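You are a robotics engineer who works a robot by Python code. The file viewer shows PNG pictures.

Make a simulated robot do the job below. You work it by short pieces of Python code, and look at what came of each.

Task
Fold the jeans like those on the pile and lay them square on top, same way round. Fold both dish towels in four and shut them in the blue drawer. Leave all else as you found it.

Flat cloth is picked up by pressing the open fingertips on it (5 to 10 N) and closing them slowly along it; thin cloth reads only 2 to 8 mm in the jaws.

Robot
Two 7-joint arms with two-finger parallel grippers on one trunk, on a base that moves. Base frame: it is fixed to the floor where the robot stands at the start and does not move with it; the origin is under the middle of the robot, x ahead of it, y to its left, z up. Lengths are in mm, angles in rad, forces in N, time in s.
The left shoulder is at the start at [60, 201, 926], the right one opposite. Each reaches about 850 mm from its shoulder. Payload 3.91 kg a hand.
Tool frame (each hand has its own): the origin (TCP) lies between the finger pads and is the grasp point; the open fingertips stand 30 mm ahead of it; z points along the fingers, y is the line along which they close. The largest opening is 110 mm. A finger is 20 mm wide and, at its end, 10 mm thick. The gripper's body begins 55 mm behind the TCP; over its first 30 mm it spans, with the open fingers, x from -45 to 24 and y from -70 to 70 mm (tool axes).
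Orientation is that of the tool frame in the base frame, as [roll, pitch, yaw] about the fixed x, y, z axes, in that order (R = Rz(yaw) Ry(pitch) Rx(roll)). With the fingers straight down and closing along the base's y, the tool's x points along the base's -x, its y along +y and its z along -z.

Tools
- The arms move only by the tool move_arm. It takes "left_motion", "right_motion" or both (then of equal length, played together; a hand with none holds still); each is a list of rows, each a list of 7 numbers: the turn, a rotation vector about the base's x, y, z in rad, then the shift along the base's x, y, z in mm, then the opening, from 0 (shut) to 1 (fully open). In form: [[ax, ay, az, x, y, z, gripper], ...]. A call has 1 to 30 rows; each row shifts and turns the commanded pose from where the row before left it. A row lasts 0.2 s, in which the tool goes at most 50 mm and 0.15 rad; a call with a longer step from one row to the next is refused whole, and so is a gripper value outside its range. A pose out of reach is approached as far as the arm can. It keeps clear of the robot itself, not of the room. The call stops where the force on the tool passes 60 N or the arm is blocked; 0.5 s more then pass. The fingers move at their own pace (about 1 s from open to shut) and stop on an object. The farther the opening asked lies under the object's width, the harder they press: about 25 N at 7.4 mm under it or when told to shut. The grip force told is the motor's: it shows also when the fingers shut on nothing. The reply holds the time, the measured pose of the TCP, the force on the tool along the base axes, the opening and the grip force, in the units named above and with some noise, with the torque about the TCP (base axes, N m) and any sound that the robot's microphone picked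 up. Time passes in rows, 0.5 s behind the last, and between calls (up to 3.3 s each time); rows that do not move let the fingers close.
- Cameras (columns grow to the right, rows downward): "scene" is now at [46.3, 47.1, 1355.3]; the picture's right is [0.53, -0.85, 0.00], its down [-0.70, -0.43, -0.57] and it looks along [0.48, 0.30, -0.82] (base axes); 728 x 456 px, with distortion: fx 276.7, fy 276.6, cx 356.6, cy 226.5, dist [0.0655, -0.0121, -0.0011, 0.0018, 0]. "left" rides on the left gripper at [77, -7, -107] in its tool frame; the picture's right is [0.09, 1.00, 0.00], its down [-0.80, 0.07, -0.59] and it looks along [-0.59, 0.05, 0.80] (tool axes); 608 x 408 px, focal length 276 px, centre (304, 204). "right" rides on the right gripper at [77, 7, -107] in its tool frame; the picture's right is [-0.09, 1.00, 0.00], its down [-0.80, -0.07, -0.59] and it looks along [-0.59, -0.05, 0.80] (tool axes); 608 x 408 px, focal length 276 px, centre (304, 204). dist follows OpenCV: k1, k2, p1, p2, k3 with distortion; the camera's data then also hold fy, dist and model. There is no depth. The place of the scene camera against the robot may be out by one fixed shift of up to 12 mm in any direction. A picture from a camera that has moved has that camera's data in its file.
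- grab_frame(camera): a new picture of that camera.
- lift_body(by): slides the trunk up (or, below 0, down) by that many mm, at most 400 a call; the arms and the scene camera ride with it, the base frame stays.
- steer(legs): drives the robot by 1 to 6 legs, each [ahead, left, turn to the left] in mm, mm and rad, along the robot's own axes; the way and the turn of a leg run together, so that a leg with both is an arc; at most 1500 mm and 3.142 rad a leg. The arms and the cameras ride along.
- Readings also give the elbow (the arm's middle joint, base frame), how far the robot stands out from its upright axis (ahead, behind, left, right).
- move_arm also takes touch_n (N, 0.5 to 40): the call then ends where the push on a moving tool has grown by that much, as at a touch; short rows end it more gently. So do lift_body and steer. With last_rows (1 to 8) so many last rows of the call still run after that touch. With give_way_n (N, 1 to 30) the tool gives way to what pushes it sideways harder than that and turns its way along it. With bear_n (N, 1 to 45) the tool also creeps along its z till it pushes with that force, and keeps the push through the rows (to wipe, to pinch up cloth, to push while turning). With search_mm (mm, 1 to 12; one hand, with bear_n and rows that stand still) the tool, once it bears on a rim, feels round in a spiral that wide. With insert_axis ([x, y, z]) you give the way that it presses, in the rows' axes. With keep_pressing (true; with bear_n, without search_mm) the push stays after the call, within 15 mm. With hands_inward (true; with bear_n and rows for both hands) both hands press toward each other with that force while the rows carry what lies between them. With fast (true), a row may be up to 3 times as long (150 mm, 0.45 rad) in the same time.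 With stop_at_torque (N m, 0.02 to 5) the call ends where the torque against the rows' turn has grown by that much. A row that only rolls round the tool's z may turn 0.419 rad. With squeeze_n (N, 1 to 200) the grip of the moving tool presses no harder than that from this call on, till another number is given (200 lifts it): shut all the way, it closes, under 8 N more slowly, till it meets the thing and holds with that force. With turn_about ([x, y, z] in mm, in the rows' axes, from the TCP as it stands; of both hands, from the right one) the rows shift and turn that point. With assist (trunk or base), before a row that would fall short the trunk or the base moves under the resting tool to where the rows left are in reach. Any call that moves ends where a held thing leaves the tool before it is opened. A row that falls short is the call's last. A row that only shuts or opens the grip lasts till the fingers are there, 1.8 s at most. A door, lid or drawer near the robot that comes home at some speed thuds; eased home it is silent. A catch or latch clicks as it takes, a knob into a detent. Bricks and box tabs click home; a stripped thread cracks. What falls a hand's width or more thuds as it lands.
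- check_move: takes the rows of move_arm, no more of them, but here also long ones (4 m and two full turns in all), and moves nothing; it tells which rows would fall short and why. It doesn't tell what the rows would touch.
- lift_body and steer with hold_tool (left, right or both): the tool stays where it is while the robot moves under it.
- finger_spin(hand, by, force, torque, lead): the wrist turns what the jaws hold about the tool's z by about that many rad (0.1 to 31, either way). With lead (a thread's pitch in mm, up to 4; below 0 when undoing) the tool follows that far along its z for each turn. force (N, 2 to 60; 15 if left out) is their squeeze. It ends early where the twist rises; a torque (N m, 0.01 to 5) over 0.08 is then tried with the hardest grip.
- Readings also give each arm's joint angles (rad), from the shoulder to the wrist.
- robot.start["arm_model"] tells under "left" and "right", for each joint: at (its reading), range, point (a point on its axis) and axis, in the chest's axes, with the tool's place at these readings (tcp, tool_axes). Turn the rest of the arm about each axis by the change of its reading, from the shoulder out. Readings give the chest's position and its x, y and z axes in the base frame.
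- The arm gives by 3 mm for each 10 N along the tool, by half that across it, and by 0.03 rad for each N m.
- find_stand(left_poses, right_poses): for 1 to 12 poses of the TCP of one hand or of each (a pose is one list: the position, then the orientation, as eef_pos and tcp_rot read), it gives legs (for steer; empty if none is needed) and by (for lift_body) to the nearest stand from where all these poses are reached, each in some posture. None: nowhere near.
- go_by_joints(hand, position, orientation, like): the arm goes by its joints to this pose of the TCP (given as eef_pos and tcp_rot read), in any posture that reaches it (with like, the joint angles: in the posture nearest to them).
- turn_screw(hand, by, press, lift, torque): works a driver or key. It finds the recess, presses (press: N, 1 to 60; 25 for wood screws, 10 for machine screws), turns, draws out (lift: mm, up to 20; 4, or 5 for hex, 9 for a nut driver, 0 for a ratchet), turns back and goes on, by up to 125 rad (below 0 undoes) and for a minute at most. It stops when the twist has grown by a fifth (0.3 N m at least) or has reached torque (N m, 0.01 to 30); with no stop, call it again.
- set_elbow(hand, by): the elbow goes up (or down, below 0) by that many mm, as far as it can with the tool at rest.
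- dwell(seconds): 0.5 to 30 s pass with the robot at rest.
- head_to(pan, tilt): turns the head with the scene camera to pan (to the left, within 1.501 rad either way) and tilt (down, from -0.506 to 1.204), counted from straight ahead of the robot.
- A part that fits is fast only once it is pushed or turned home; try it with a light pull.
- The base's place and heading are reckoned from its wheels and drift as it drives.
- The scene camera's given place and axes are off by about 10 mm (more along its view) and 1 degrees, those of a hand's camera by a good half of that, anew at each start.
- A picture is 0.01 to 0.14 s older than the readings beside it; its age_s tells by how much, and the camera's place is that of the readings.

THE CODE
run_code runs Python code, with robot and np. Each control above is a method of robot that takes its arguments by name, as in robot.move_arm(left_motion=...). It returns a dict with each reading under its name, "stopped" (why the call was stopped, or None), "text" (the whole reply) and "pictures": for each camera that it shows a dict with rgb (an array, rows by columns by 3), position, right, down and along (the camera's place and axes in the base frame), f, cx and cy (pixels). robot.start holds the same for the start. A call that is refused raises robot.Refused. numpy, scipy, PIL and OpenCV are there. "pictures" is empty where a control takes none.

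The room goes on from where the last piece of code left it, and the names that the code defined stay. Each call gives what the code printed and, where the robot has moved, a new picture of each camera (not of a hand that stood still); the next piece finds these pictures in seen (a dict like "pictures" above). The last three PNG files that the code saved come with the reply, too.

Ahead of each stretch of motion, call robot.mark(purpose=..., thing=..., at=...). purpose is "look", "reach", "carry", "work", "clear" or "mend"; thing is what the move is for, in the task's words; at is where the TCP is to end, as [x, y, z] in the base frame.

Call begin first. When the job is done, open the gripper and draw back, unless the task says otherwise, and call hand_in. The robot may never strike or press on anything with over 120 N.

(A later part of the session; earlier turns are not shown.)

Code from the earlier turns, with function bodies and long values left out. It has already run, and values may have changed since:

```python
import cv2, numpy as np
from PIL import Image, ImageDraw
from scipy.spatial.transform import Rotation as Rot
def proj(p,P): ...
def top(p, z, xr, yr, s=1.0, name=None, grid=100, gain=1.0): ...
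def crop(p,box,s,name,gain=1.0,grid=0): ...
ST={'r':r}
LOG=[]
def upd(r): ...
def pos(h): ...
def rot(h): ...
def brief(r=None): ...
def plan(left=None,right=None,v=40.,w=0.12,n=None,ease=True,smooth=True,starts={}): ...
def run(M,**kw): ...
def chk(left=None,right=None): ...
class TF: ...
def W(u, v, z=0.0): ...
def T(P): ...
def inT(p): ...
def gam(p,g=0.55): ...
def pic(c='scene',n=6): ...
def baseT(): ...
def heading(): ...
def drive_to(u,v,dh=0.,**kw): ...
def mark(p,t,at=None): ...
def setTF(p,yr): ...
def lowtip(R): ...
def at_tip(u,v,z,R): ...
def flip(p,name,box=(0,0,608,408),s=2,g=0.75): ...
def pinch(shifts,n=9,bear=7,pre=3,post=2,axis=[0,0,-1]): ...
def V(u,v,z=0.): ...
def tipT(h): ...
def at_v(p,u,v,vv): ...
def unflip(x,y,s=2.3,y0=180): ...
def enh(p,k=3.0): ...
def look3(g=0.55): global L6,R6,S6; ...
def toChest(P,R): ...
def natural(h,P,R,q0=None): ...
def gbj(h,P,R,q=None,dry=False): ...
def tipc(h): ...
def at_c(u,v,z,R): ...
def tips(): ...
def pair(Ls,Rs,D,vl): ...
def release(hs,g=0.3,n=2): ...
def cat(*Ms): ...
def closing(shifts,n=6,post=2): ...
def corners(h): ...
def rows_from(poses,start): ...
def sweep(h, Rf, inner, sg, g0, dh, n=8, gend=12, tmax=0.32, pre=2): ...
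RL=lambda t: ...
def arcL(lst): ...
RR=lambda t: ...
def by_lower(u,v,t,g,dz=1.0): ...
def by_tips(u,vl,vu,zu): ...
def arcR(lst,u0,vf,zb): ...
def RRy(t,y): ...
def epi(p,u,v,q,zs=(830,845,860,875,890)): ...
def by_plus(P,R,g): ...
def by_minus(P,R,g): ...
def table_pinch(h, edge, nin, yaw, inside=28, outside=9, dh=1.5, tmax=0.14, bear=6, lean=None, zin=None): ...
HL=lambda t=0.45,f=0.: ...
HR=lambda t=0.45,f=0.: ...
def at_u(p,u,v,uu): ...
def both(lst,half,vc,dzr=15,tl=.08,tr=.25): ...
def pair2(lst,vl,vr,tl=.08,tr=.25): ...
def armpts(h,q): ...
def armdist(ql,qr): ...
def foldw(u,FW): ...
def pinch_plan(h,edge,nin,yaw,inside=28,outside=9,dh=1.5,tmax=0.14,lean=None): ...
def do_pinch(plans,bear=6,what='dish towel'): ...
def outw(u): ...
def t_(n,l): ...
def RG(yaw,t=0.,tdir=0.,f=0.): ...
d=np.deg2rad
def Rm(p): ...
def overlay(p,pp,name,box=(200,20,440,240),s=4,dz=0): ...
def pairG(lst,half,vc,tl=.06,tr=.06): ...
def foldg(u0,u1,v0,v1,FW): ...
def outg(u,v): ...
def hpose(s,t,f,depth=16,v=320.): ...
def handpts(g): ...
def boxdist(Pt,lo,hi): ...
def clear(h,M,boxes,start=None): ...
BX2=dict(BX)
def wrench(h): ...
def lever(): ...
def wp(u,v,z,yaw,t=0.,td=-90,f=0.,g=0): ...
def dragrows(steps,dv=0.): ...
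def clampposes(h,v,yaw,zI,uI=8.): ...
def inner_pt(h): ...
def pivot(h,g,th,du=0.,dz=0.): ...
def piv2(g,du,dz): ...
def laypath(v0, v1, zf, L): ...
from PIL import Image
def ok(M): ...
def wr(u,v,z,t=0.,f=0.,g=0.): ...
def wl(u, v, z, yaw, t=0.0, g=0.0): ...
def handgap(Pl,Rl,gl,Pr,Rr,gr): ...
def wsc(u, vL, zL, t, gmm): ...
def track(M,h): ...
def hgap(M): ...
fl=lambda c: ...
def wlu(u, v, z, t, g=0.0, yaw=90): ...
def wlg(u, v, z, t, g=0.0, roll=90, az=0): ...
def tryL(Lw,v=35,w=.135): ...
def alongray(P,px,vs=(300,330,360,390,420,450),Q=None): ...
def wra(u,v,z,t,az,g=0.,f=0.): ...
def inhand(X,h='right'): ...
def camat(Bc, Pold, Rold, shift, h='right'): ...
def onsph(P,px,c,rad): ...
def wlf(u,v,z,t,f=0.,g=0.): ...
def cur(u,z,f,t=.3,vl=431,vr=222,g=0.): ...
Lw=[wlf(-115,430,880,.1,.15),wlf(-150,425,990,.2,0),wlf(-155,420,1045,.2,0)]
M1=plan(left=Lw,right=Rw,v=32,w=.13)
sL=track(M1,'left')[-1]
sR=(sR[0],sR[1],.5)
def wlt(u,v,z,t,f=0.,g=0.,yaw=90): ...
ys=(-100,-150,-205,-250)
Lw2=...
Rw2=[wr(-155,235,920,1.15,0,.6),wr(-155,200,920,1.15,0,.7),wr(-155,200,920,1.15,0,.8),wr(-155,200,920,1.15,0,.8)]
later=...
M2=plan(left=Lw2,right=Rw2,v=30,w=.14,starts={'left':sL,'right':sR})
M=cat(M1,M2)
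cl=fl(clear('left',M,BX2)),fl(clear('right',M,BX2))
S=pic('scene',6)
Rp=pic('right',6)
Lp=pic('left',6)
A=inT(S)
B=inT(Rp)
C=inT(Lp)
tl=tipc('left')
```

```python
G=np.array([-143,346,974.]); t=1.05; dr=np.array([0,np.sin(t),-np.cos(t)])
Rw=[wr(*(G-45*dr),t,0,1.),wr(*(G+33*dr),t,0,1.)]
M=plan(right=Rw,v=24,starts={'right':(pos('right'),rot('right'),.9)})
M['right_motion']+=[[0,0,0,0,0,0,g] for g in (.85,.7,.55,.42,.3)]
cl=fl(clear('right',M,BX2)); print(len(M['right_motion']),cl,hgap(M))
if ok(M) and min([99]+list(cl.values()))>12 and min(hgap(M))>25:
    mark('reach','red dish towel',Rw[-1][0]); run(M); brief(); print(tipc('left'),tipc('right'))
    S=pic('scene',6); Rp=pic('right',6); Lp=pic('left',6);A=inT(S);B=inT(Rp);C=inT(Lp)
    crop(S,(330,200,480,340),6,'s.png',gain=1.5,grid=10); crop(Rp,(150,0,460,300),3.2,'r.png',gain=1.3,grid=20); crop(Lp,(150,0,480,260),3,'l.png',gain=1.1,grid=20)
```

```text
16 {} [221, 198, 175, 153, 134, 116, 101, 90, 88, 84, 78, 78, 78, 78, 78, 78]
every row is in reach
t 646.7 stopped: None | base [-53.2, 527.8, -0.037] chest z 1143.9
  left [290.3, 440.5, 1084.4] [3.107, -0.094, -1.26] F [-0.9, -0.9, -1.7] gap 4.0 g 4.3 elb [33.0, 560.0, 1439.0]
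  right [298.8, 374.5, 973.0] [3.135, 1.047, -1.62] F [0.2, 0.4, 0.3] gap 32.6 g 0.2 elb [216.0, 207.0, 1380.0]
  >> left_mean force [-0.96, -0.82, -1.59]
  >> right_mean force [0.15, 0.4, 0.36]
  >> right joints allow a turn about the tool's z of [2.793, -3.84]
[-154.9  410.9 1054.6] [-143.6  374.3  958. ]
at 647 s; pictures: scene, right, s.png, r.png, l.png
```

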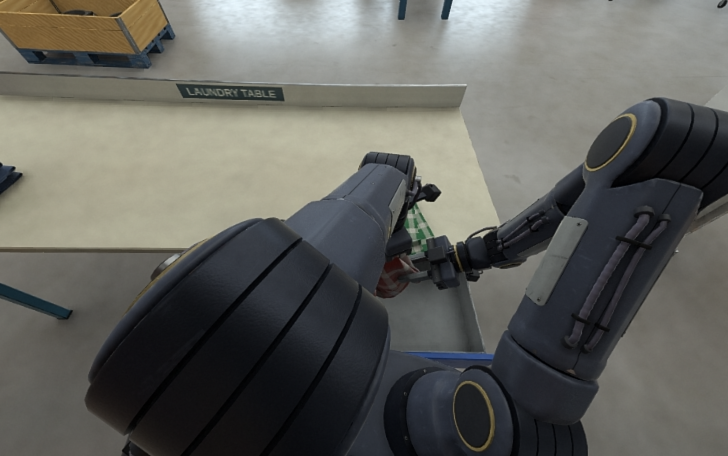

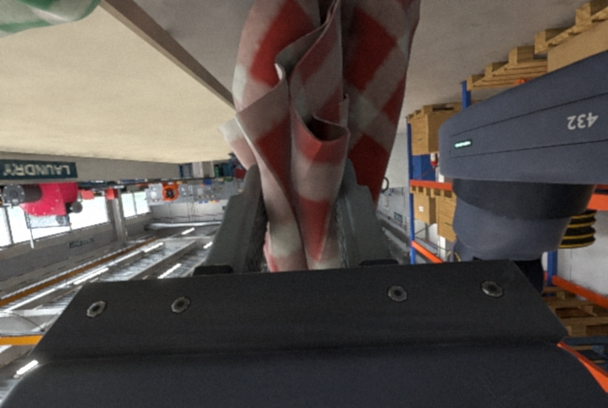

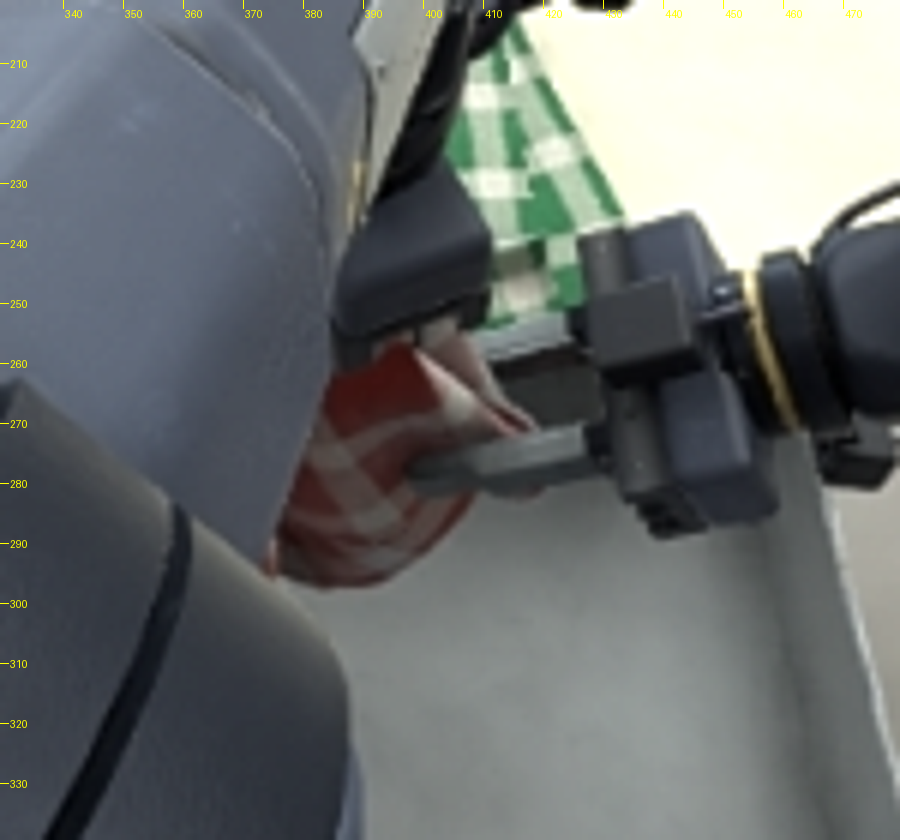

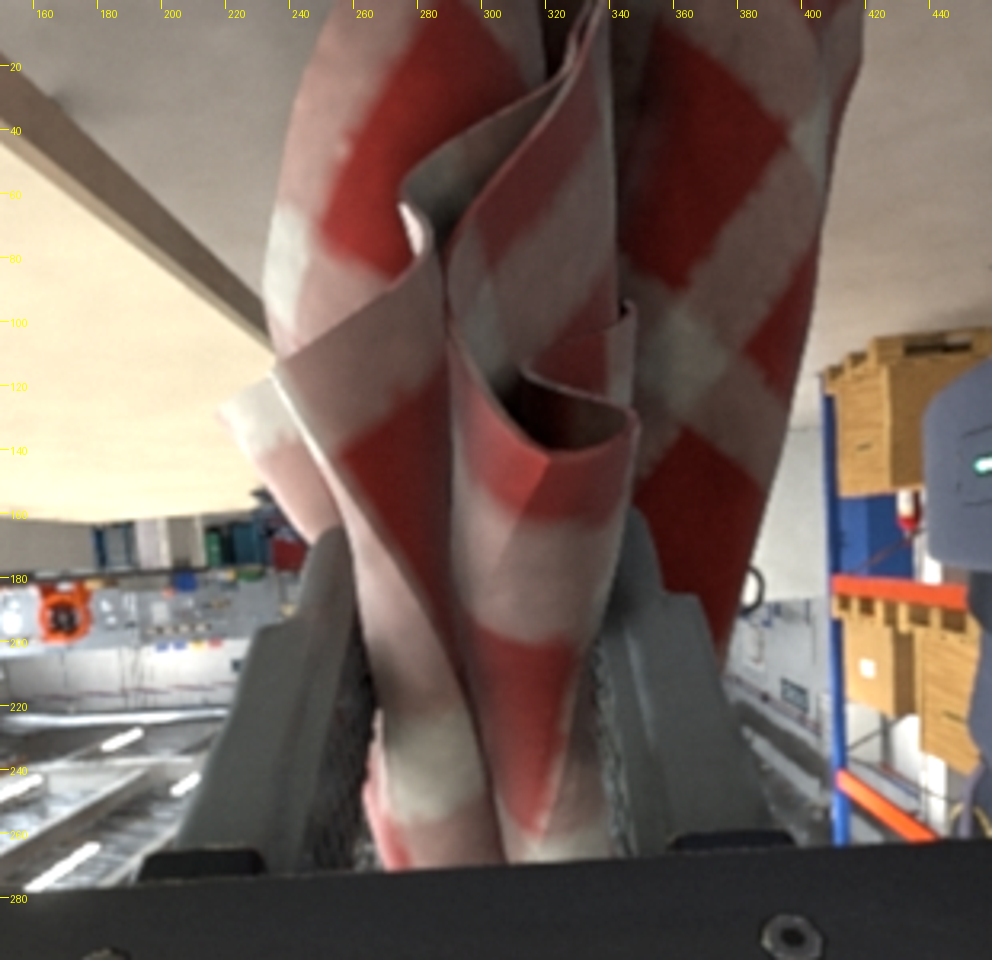

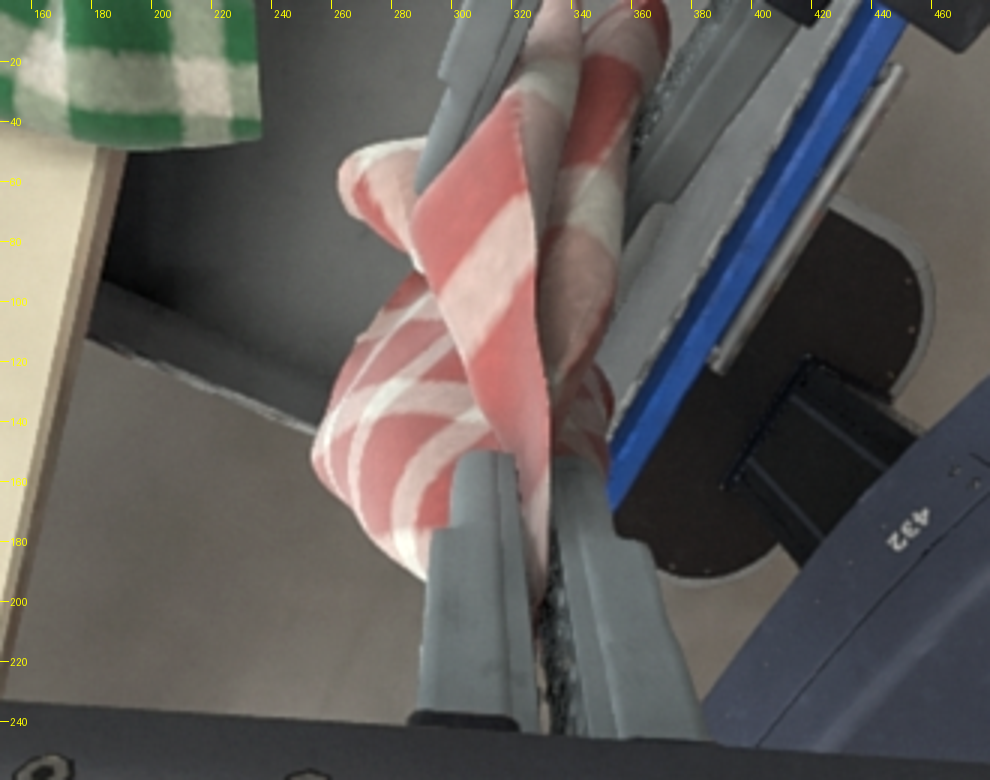

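```python
R0=rot('right'); P0=pos('right'); Pe=P0+R0.apply([22,0,-8])
M=plan(right=[(Pe,R0,.27)],n=4)
M['right_motion']+=[[0,0,0,0,0,0,g] for g in (.16,0.,0.,0.)]
if ok(M):
    mark('reach','red dish towel',Pe); run(M); brief(); print(tipc('left'),tipc('right'))
    S=pic('scene',6); Rp=pic('right',6); Lp=pic('left',6);A=inT(S);B=inT(Rp);C=inT(Lp)
    crop(Rp,(150,0,460,300),3.2,'r.png',gain=1.3,grid=20); crop(Lp,(150,0,480,260),3,'l.png',gain=1.1,grid=20)
```

```text
every row is in reach
t 649.9 stopped: None | base [-53.2, 527.8, -0.037] chest z 1143.9
  left [290.3, 440.5, 1084.2] [3.107, -0.094, -1.26] F [-1.0, -1.3, -2.3] gap 4.0 g 4.2 elb [33.0, 559.0, 1439.0]
  right [298.1, 356.9, 957.5] [3.142, 1.047, -1.613] F [0.1, 0.9, 1.0] gap 4.0 g 24.8 elb [225.0, 197.0, 1366.0]
  >> left_mean force [-0.89, -1.13, -2.04]
  >> right_mean force [0.05, 0.75, 0.91]
  >> right joints allow a turn about the tool's z of [2.967, -3.84]
[-154.9  410.9 1054.4] [-143.4  356.7  942.5]
at 651 s; pictures: scene, right, r.png, l.png
```

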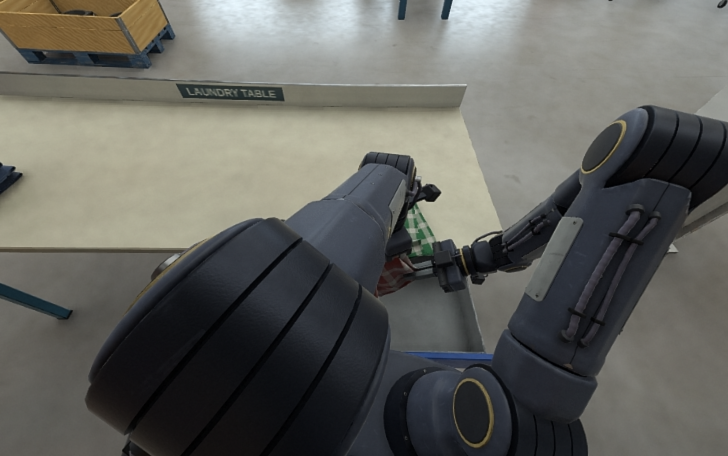

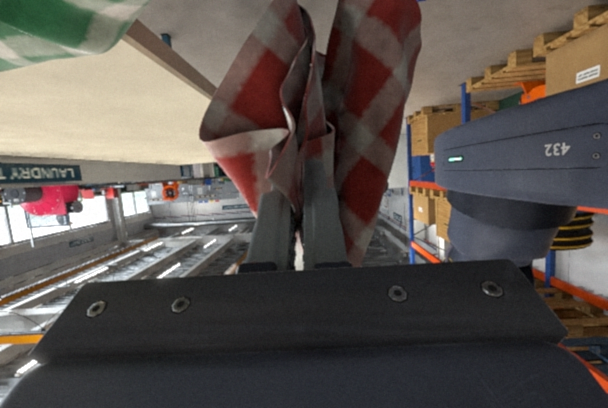

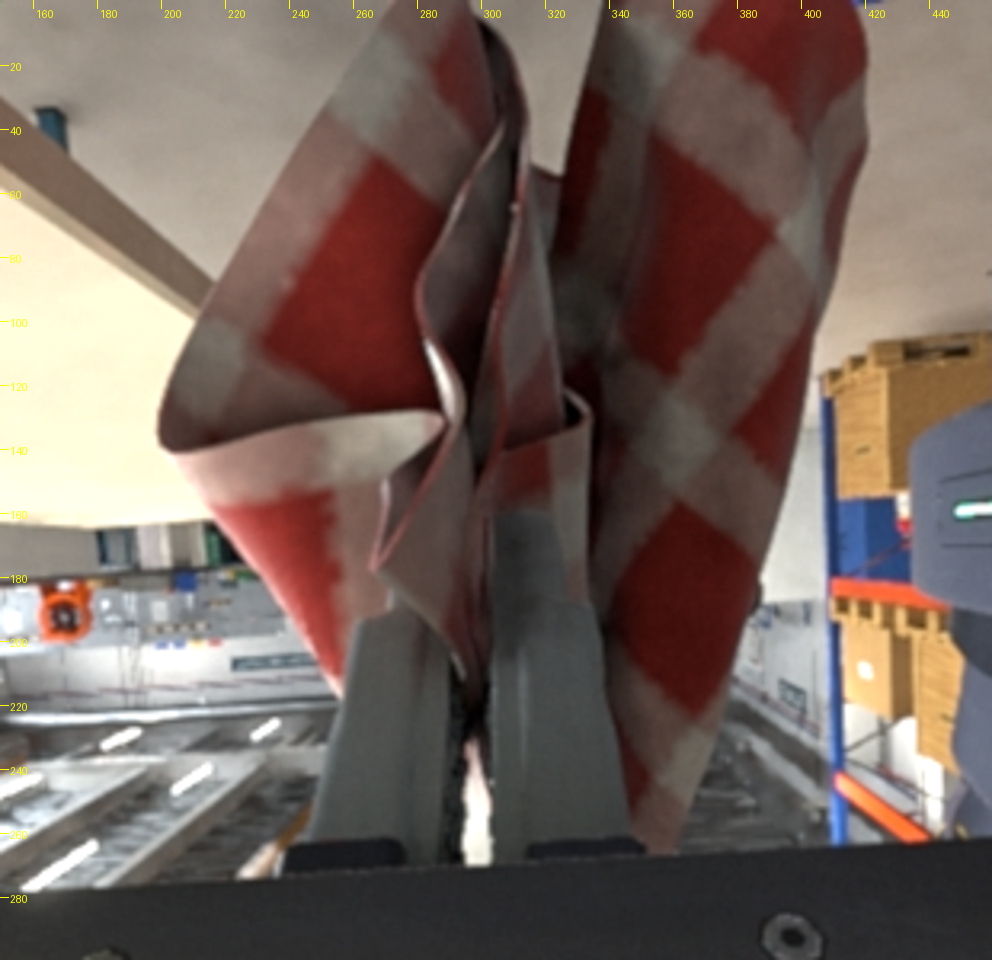

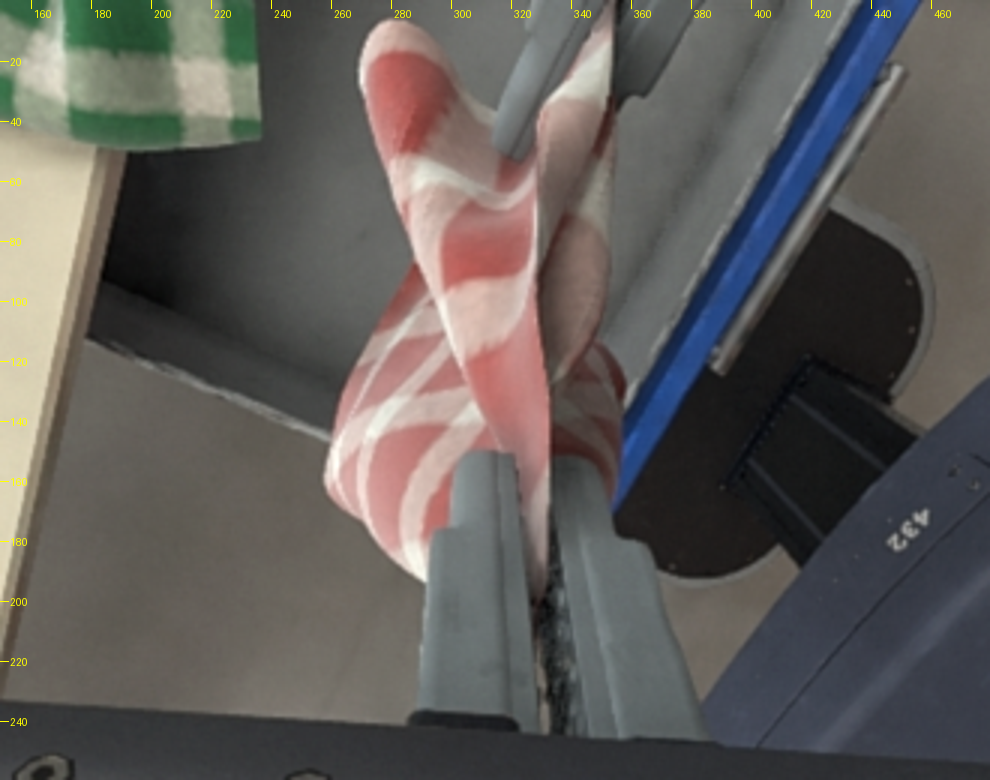

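```python
def mh(u,v,z,a,f=0.,g=0.,sep=0.,yaw=90,tl=None,tr=None):
    # a: 0 = as gripped, 1 = fold level; (u,v,z) left tips
    ang=d(57)*a; o=np.array([11.5*(1-a),-54*np.cos(ang)-112*np.sin(ang)+sep,54*np.sin(ang)-112*np.cos(ang)])
    tl=.1+.8*a if tl is None else tl; tr=1.05-.95*a if tr is None else tr
    return wp(u,v,z,yaw,tl,-90,f,g),wr(u+o[0],v+o[1],z+o[2],tr,f,g)
way=[mh(-158,390,1025,.35,yaw=103,sep=1),mh(-163,362,990,.7,yaw=95,sep=2),mh(-165,340,965,1,sep=2)]
M=plan(left=[w[0] for w in way],right=[w[1] for w in way],v=25,w=.11)
sep=[round(float(np.linalg.norm(a[0]+30*a[1].as_matrix()[:,2]-b[0]-30*b[1].as_matrix()[:,2]))) for a,b in zip(track(M,'left'),track(M,'right'))]
cl=fl(clear('left',M,BX2)),fl(clear('right',M,BX2)); print(len(M['left_motion']),cl,hgap(M),sep)
if ok(M) and min([99]+[x for c in cl for x in c.values()])>12 and min(hgap(M))>25:
    mark('carry','red dish towel',way[-1][0][0]); run(M); brief(); print(tipc('left'),tipc('right'))
```

```text
10 ({}, {}) [99, 100, 100, 100, 101, 101, 101, 101, 102, 103] [125, 124, 124, 124, 123, 123, 122, 122, 122, 122]
every row is in reach
t 653.3 stopped: None | base [-53.2, 527.8, -0.037] chest z 1143.8
  left [277.6, 391.0, 983.6] [-3.14, -0.901, -1.62] F [-0.7, -1.2, -1.3] gap 3.8 g 3.9 elb [215.0, 635.0, 1405.0]
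  right [271.6, 243.2, 979.6] [-3.136, 0.098, -1.616] F [0.0, 1.0, -0.1] gap 4.0 g 24.5 elb [145.0, 333.0, 1450.0]
  >> left joints allow a turn about the tool's z of [0.349, -6.283]
  >> right joints allow a turn about the tool's z of [2.793, -4.014]
[-165.4  340.3  965. ] [-164.5  218.9  949.7]
at 653 s; pictures: scene, right, left
```

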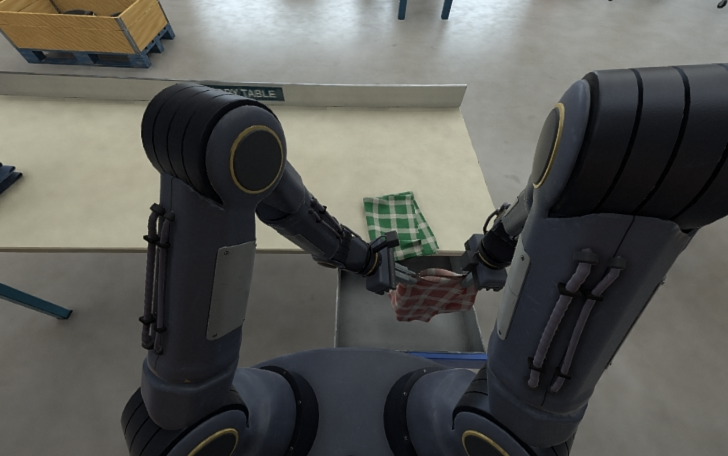

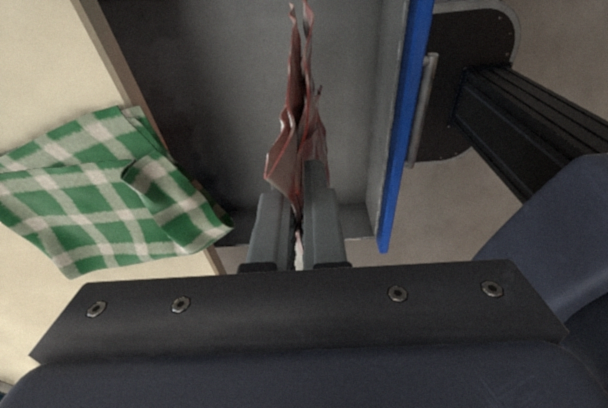

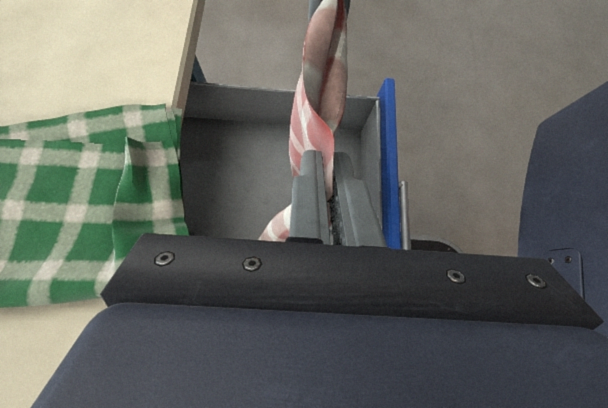

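```python
S=pic('scene',6); Rp=pic('right',6); Lp=pic('left',6);A=inT(S);B=inT(Rp);C=inT(Lp)
crop(S,(350,220,500,350),6,'s.png',gain=1.5,grid=10); crop(Rp,(150,0,460,300),3.2,'r.png',gain=1.3,grid=20); crop(Lp,(150,0,480,300),3,'l.png',gain=1.1,grid=20)
```

```text
at 654 s; pictures: s.png, r.png, l.png
```

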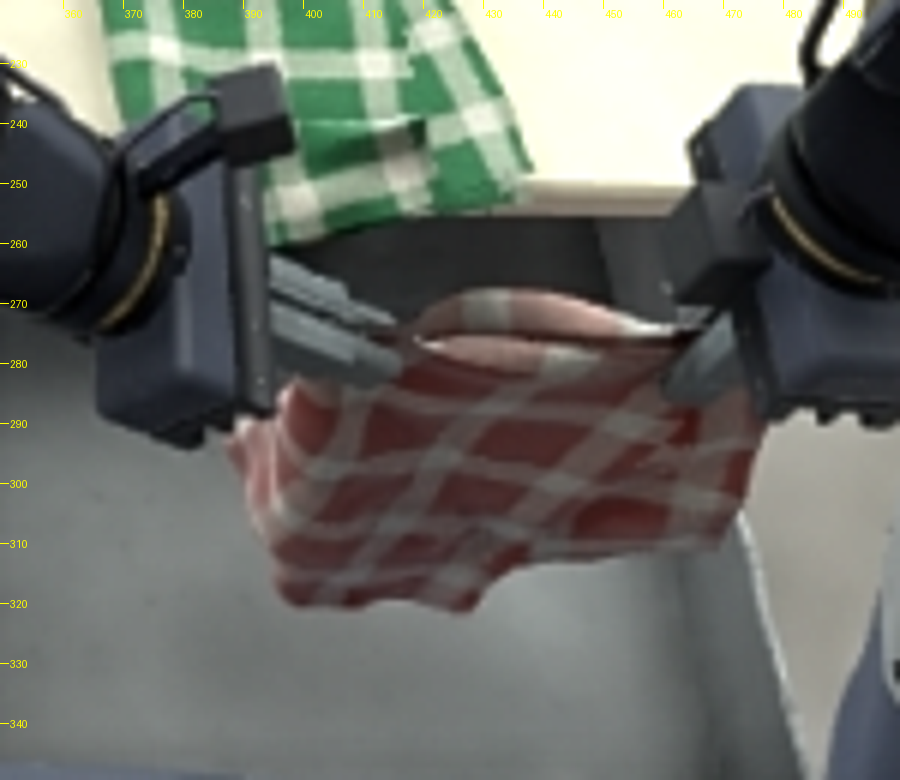

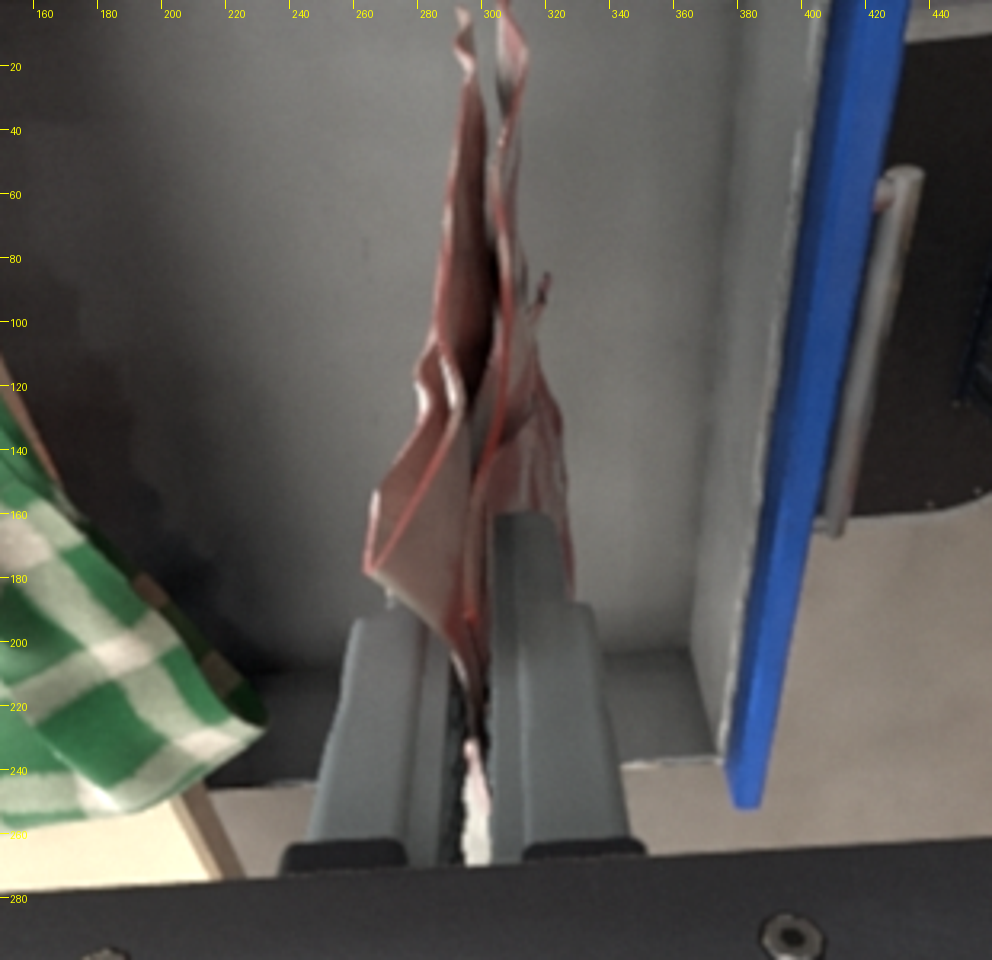

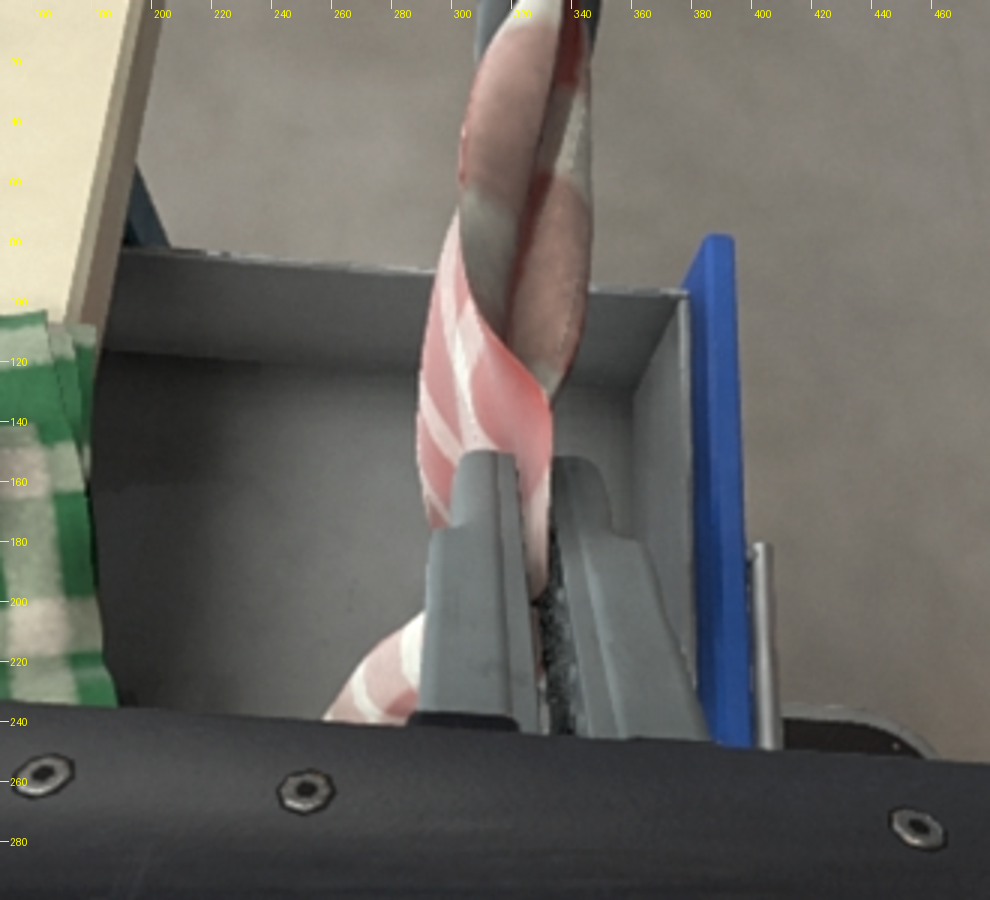

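```python
t_('c4',[(A,427,321),(B,320,85)]); t_('c3',[(A,469,310.5),(B,308,-2)]); t_('c2',[(A,469,308),(B,295,2)])
for p in ((397,320),(388,295),(477,289),(461,310),(445,312)): print(p,at_u(A,*p,-178),at_u(A,*p,-160))
# front view of the hanging towel, as a plane at u=-178
def front(P,u,vr,zr,s,name,gain=1.8):
    vs=np.arange(vr[1],vr[0],-1/s); zs=np.arange(zr[1],zr[0],-1/s); Vv,Z=np.meshgrid(vs,zs)
    uv=proj(P,np.stack([np.full(Vv.size,u),Vv.ravel(),Z.ravel()],1)).astype(np.float32)
    im=cv2.remap(P['rgb'],uv[:,0].reshape(Vv.shape),uv[:,1].reshape(Vv.shape),cv2.INTER_CUBIC)
    I=Image.fromarray(np.clip(im.astype(float)*gain,0,255).astype(np.uint8)); D=ImageDraw.Draw(I,'RGBA')
    for v in range(int(np.ceil(vr[0]/50))*50,vr[1],50): D.line([((vr[1]-v)*s,0),((vr[1]-v)*s,I.height)],fill=(255,255,0,60)); D.text(((vr[1]-v)*s+2,2),str(v),fill=(255,255,0,255))
    for z in range(int(np.ceil(zr[0]/50))*50,zr[1],50): D.line([(0,(zr[1]-z)*s),(I.width,(zr[1]-z)*s)],fill=(255,255,0,60)); D.text((2,(zr[1]-z)*s),str(z),fill=(255,255,0,255))
    I.save(name)
S=pic('scene',12);A=inT(S)
front(A,-178,(130,440),(640,1020),2.4,'f.png'); crop(S,(380,258,490,328),9,'s.png',gain=2.0,grid=10)
```

```text
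c4 (array([-186.3,  255.3,  703. ]), [0.8570726369986671, 0.85707263699871])
c3 (array([-177.8,  154.8,  786.6]), [0.8999900038790922, 0.8999900038791133])
c2 (array([-169. ,  155.1,  788.4]), [3.4646977927010707, 3.464697792701131])
(397, 320) [-178.   344.6  682.4] [-160.   335.5  621.9]
(388, 295) [-178.   393.9  892. ] [-160.   388.2  845.7]
(477, 289) [-178.   186.5  940.3] [-160.   166.7  897.2]
(461, 310) [-178.   176.9  787.8] [-160.   156.5  734.4]
(445, 312) [-178.   216.4  767.6] [-160.   198.7  712.8]
at 654 s; pictures: f.png, s.png
```

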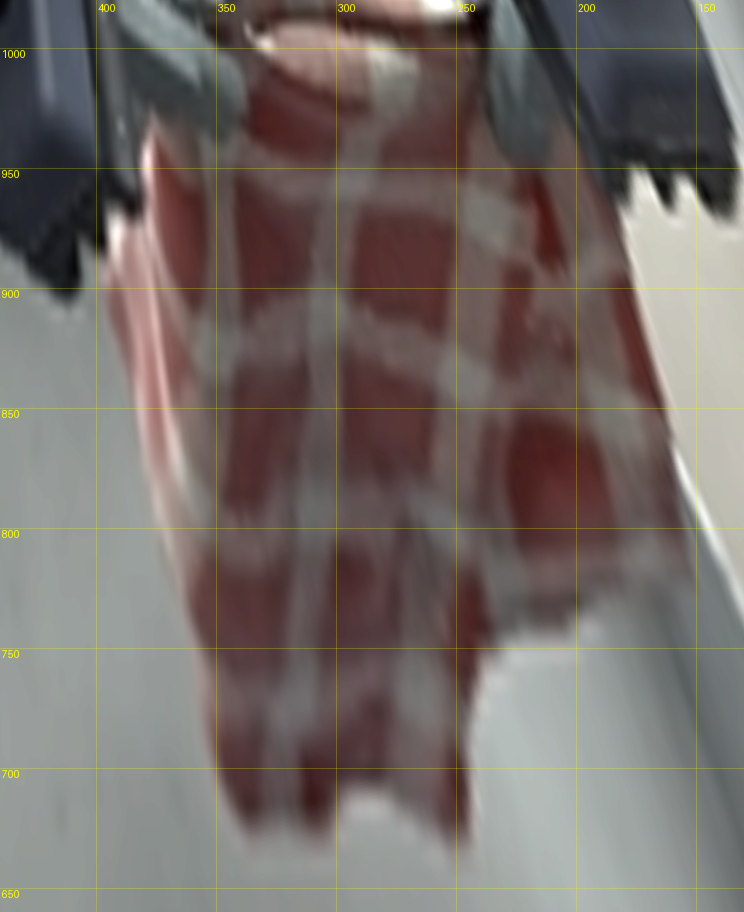

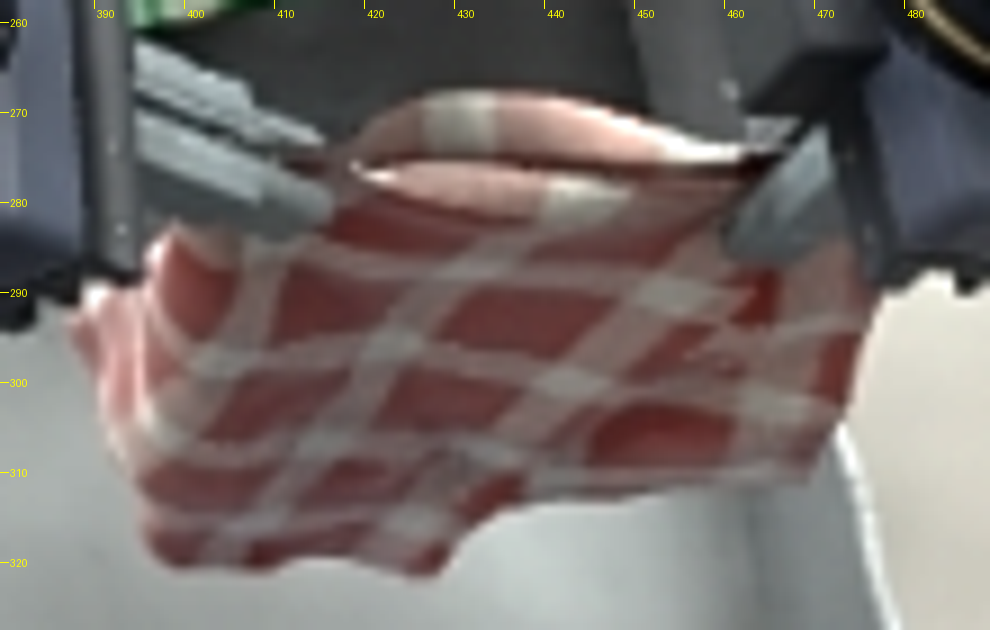

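```python
Rp=pic('right',10); Lp=pic('left',10)
top(inT(gam(Rp,.8)),826,(-90,270),(190,480),2.6,'r.png',50); top(inT(gam(Lp,.8)),826,(-90,270),(190,480),2.6,'l.png',50); top(inT(gam(S,.8)),826,(-90,270),(190,480),2.6,'s.png',50)
last=None
for r in LOG:
    b=r.get('robot x, y, heading')
    if b is not None and (last is None or np.hypot(b[0]-last[0],b[1]-last[1])>15):
        print(r['t'],T([b[0],b[1],0])[:2].round(),round(b[2]-TF.a,3),r['chest position'][2]); last=b
print(ST['r']['stands out'],ST['r']['chest position'],ST['r']['trunk travel left (down, up)'])
```

```text
3.1 [-426.  -38.] 0.046 1025.9
15.6 [-361. 1763.] -0.028 1025.8
26.7 [-256. 1066.] -0.027 1025.8
29.3 [-216. 1064.] -0.018 1025.9
177.5 [-293. 1714.] -0.007 1144.7
207.9 [-268.  512.] -0.01 1144.7
235.7 [-231.  734.] -0.01 1144.3
290.1 [-255.  448.] -0.011 1044.5
399.3 [-231.  522.] -0.001 1144.3
424.6 [-502.  486.] 0.009 1144.4
[390.0, 290.0, 300.0, 380.0] [-46.9, 525.2, 1143.8] [-588.0, 2.0]
at 654 s; pictures: r.png, l.png, s.png
```

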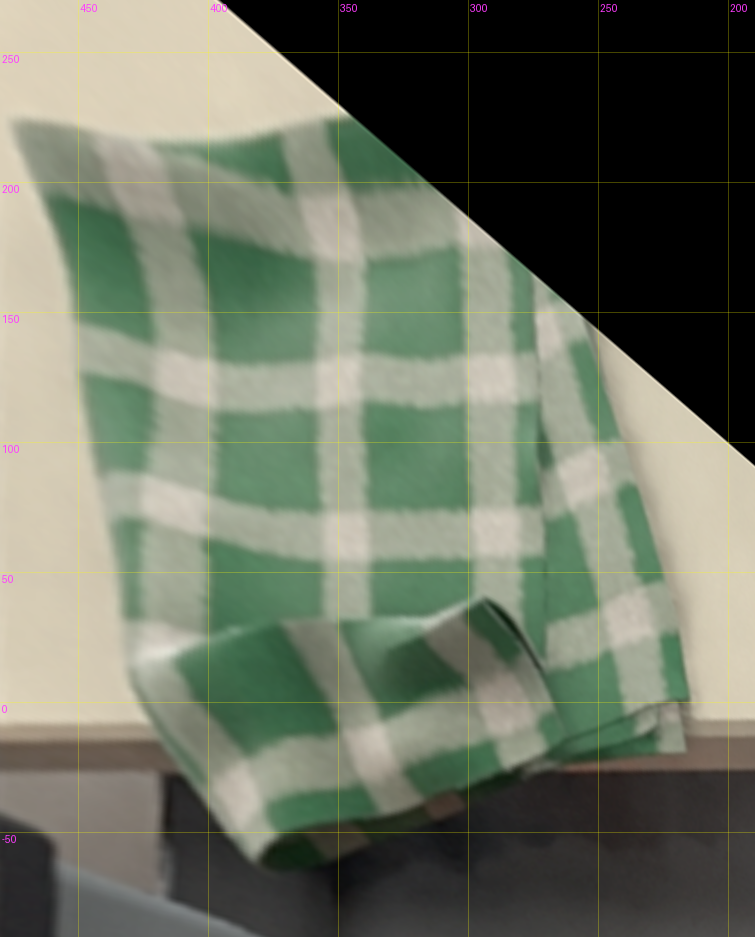

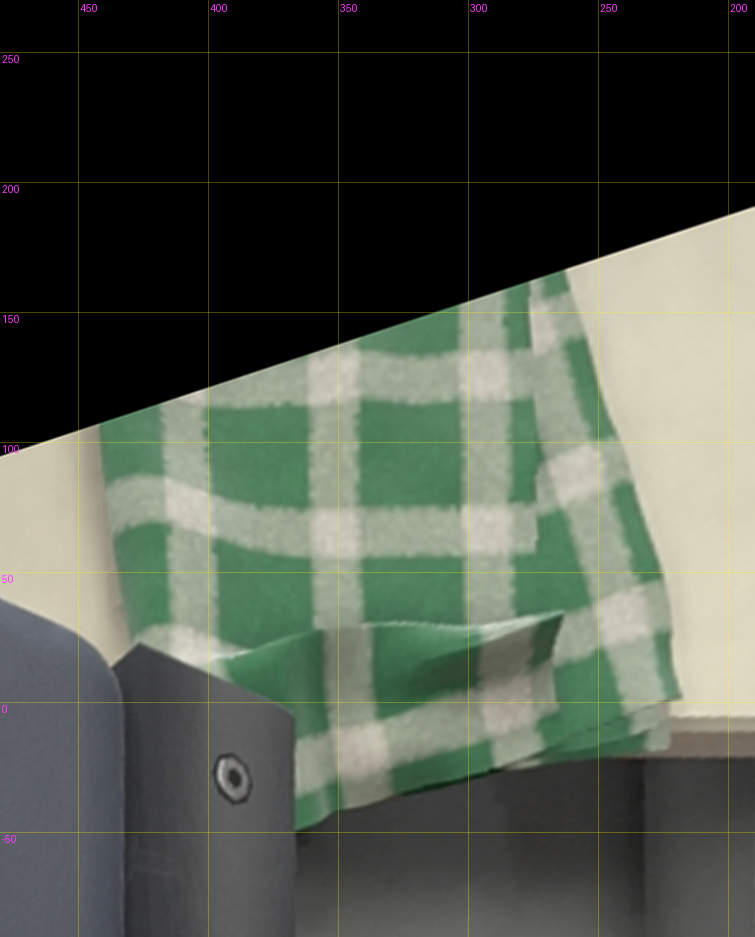

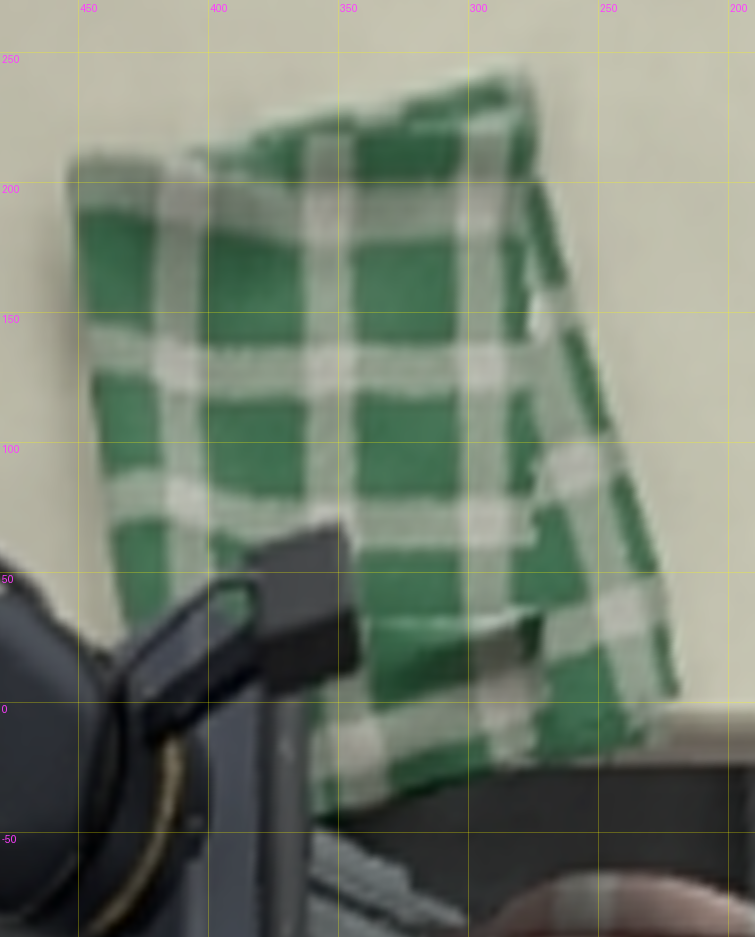

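```python
way=[mh(-165,360,1050,1,sep=2),mh(-150,470,1125,1,sep=2),mh(-130,545,1130,1,sep=2)]
M=plan(left=[w[0] for w in way],right=[w[1] for w in way],v=38,w=.11)
cl=fl(clear('left',M,BX2)),fl(clear('right',M,BX2)); print(len(M['left_motion']),cl,min(hgap(M)))
# later lay, tested in the robot's present frame (robot will be 255 further in, 465 further left)
later=[mh(60-255,545,1110,1,sep=2),mh(170-255,545,990,1,sep=2),mh(290-255,545,855,1,sep=2)]
chk(left=[w[0] for w in way+later],right=[w[1] for w in way+later])
if ok(M):
    mark('carry','red dish towel',way[-1][0][0]); run(M); brief(); print(tipc('left'),tipc('right'),ST['r']['stands out'])
```

```text
10 ({}, {}) 102
every row is in reach
every row is in reach
t 657.0 stopped: None | base [-53.2, 527.8, -0.037] chest z 1144.2
  left [323.2, 592.8, 1148.3] [-3.14, -0.902, -1.62] F [-1.2, -1.3, -1.0] gap 3.8 g 3.5 elb [86.0, 797.0, 1468.0]
  right [315.7, 444.9, 1144.3] [3.136, 0.099, -1.618] F [-0.1, 1.1, -0.2] gap 4.0 g 24.9 elb [25.0, 517.0, 1420.0]
  >> left joints allow a turn about the tool's z of [0.873, -5.411]
  >> right joints allow a turn about the tool's z of [2.094, -4.712]
[-129.1  544.  1129.7] [-129.9  422.4 1114.4] [420.0, 290.0, 340.0, 290.0]
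at 657 s; pictures: scene, right, left
```

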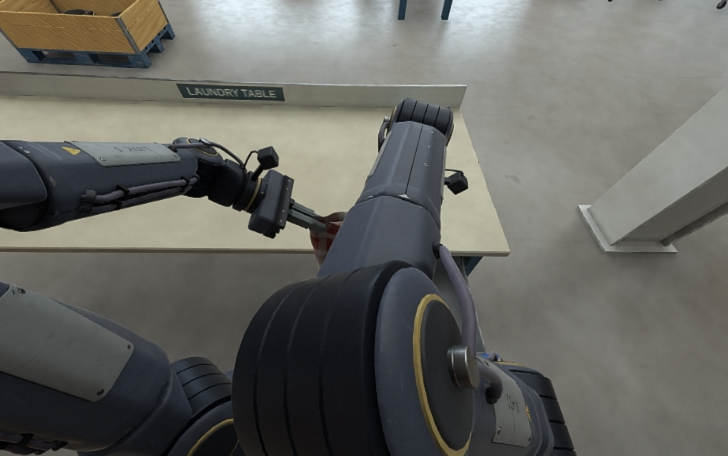

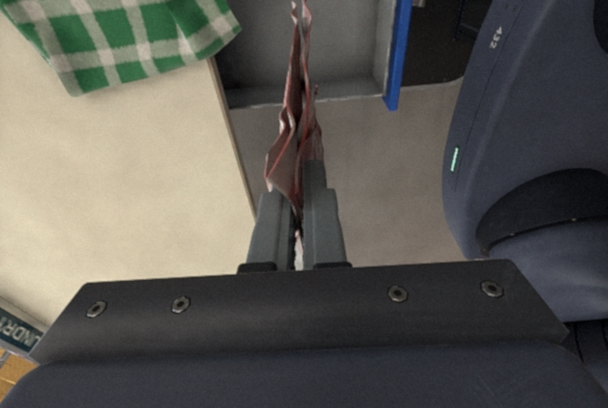

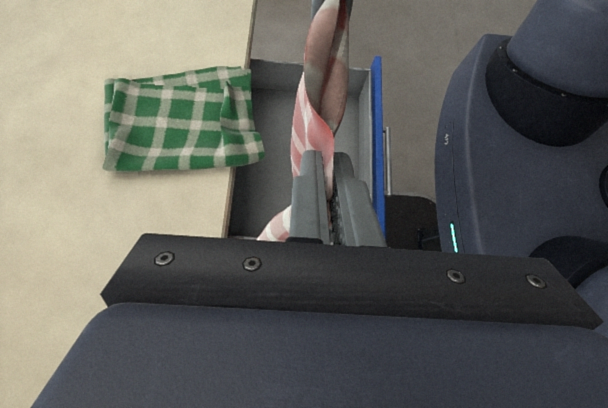

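```python
b=ST['r']['robot x, y, heading']; h0=heading(); print(b,h0,TF.a)
def leg(p0,p1,h): 
    q=Rot.from_euler('z',-h).apply(W(*p1)-W(*p0)); return [float(q[0]),float(q[1])]
p0=T([b[0],b[1],0])[:2]; turn=TF.a-h0
legs=[leg(p0,(-480,790),h0+turn/2)+[float(turn)],leg((-480,790),(-250,950),TF.a)+[0.]]
print(legs)
mark('carry','red dish towel',W(120,950,1120))
upd(robot.steer(legs=legs)); brief(); print(tipc('left'),tipc('right'))
S=pic('scene',4); crop(S,(0,0,728,456),1.6,'s.png',grid=50)
```

```text
[-53.2, 527.8, -0.037] -0.04191318353905511 -0.04557593720693517
[[22.624496272335666, 304.52924666905704, -0.0036627536678800546], [230.00000000000006, 160.00000000000017, 0.0]]
t 661.4 stopped: None | base [225.1, 976.2, -0.042] chest z 1144.3
  left [596.2, 1042.4, 1148.4] [-3.138, -0.902, -1.62] F [-0.9, -1.2, -0.9] gap 3.8 g 4.2 elb [360.0, 1247.0, 1468.0]
  right [588.6, 894.6, 1144.4] [3.136, 0.099, -1.62] F [0.4, 0.8, -0.2] gap 4.0 g 25.0 elb [298.0, 967.0, 1420.0]
[ 123.2 1005.5 1129.8] [ 122.2  884.1 1114.5]
at 662 s; pictures: scene, right, left, s.png
```

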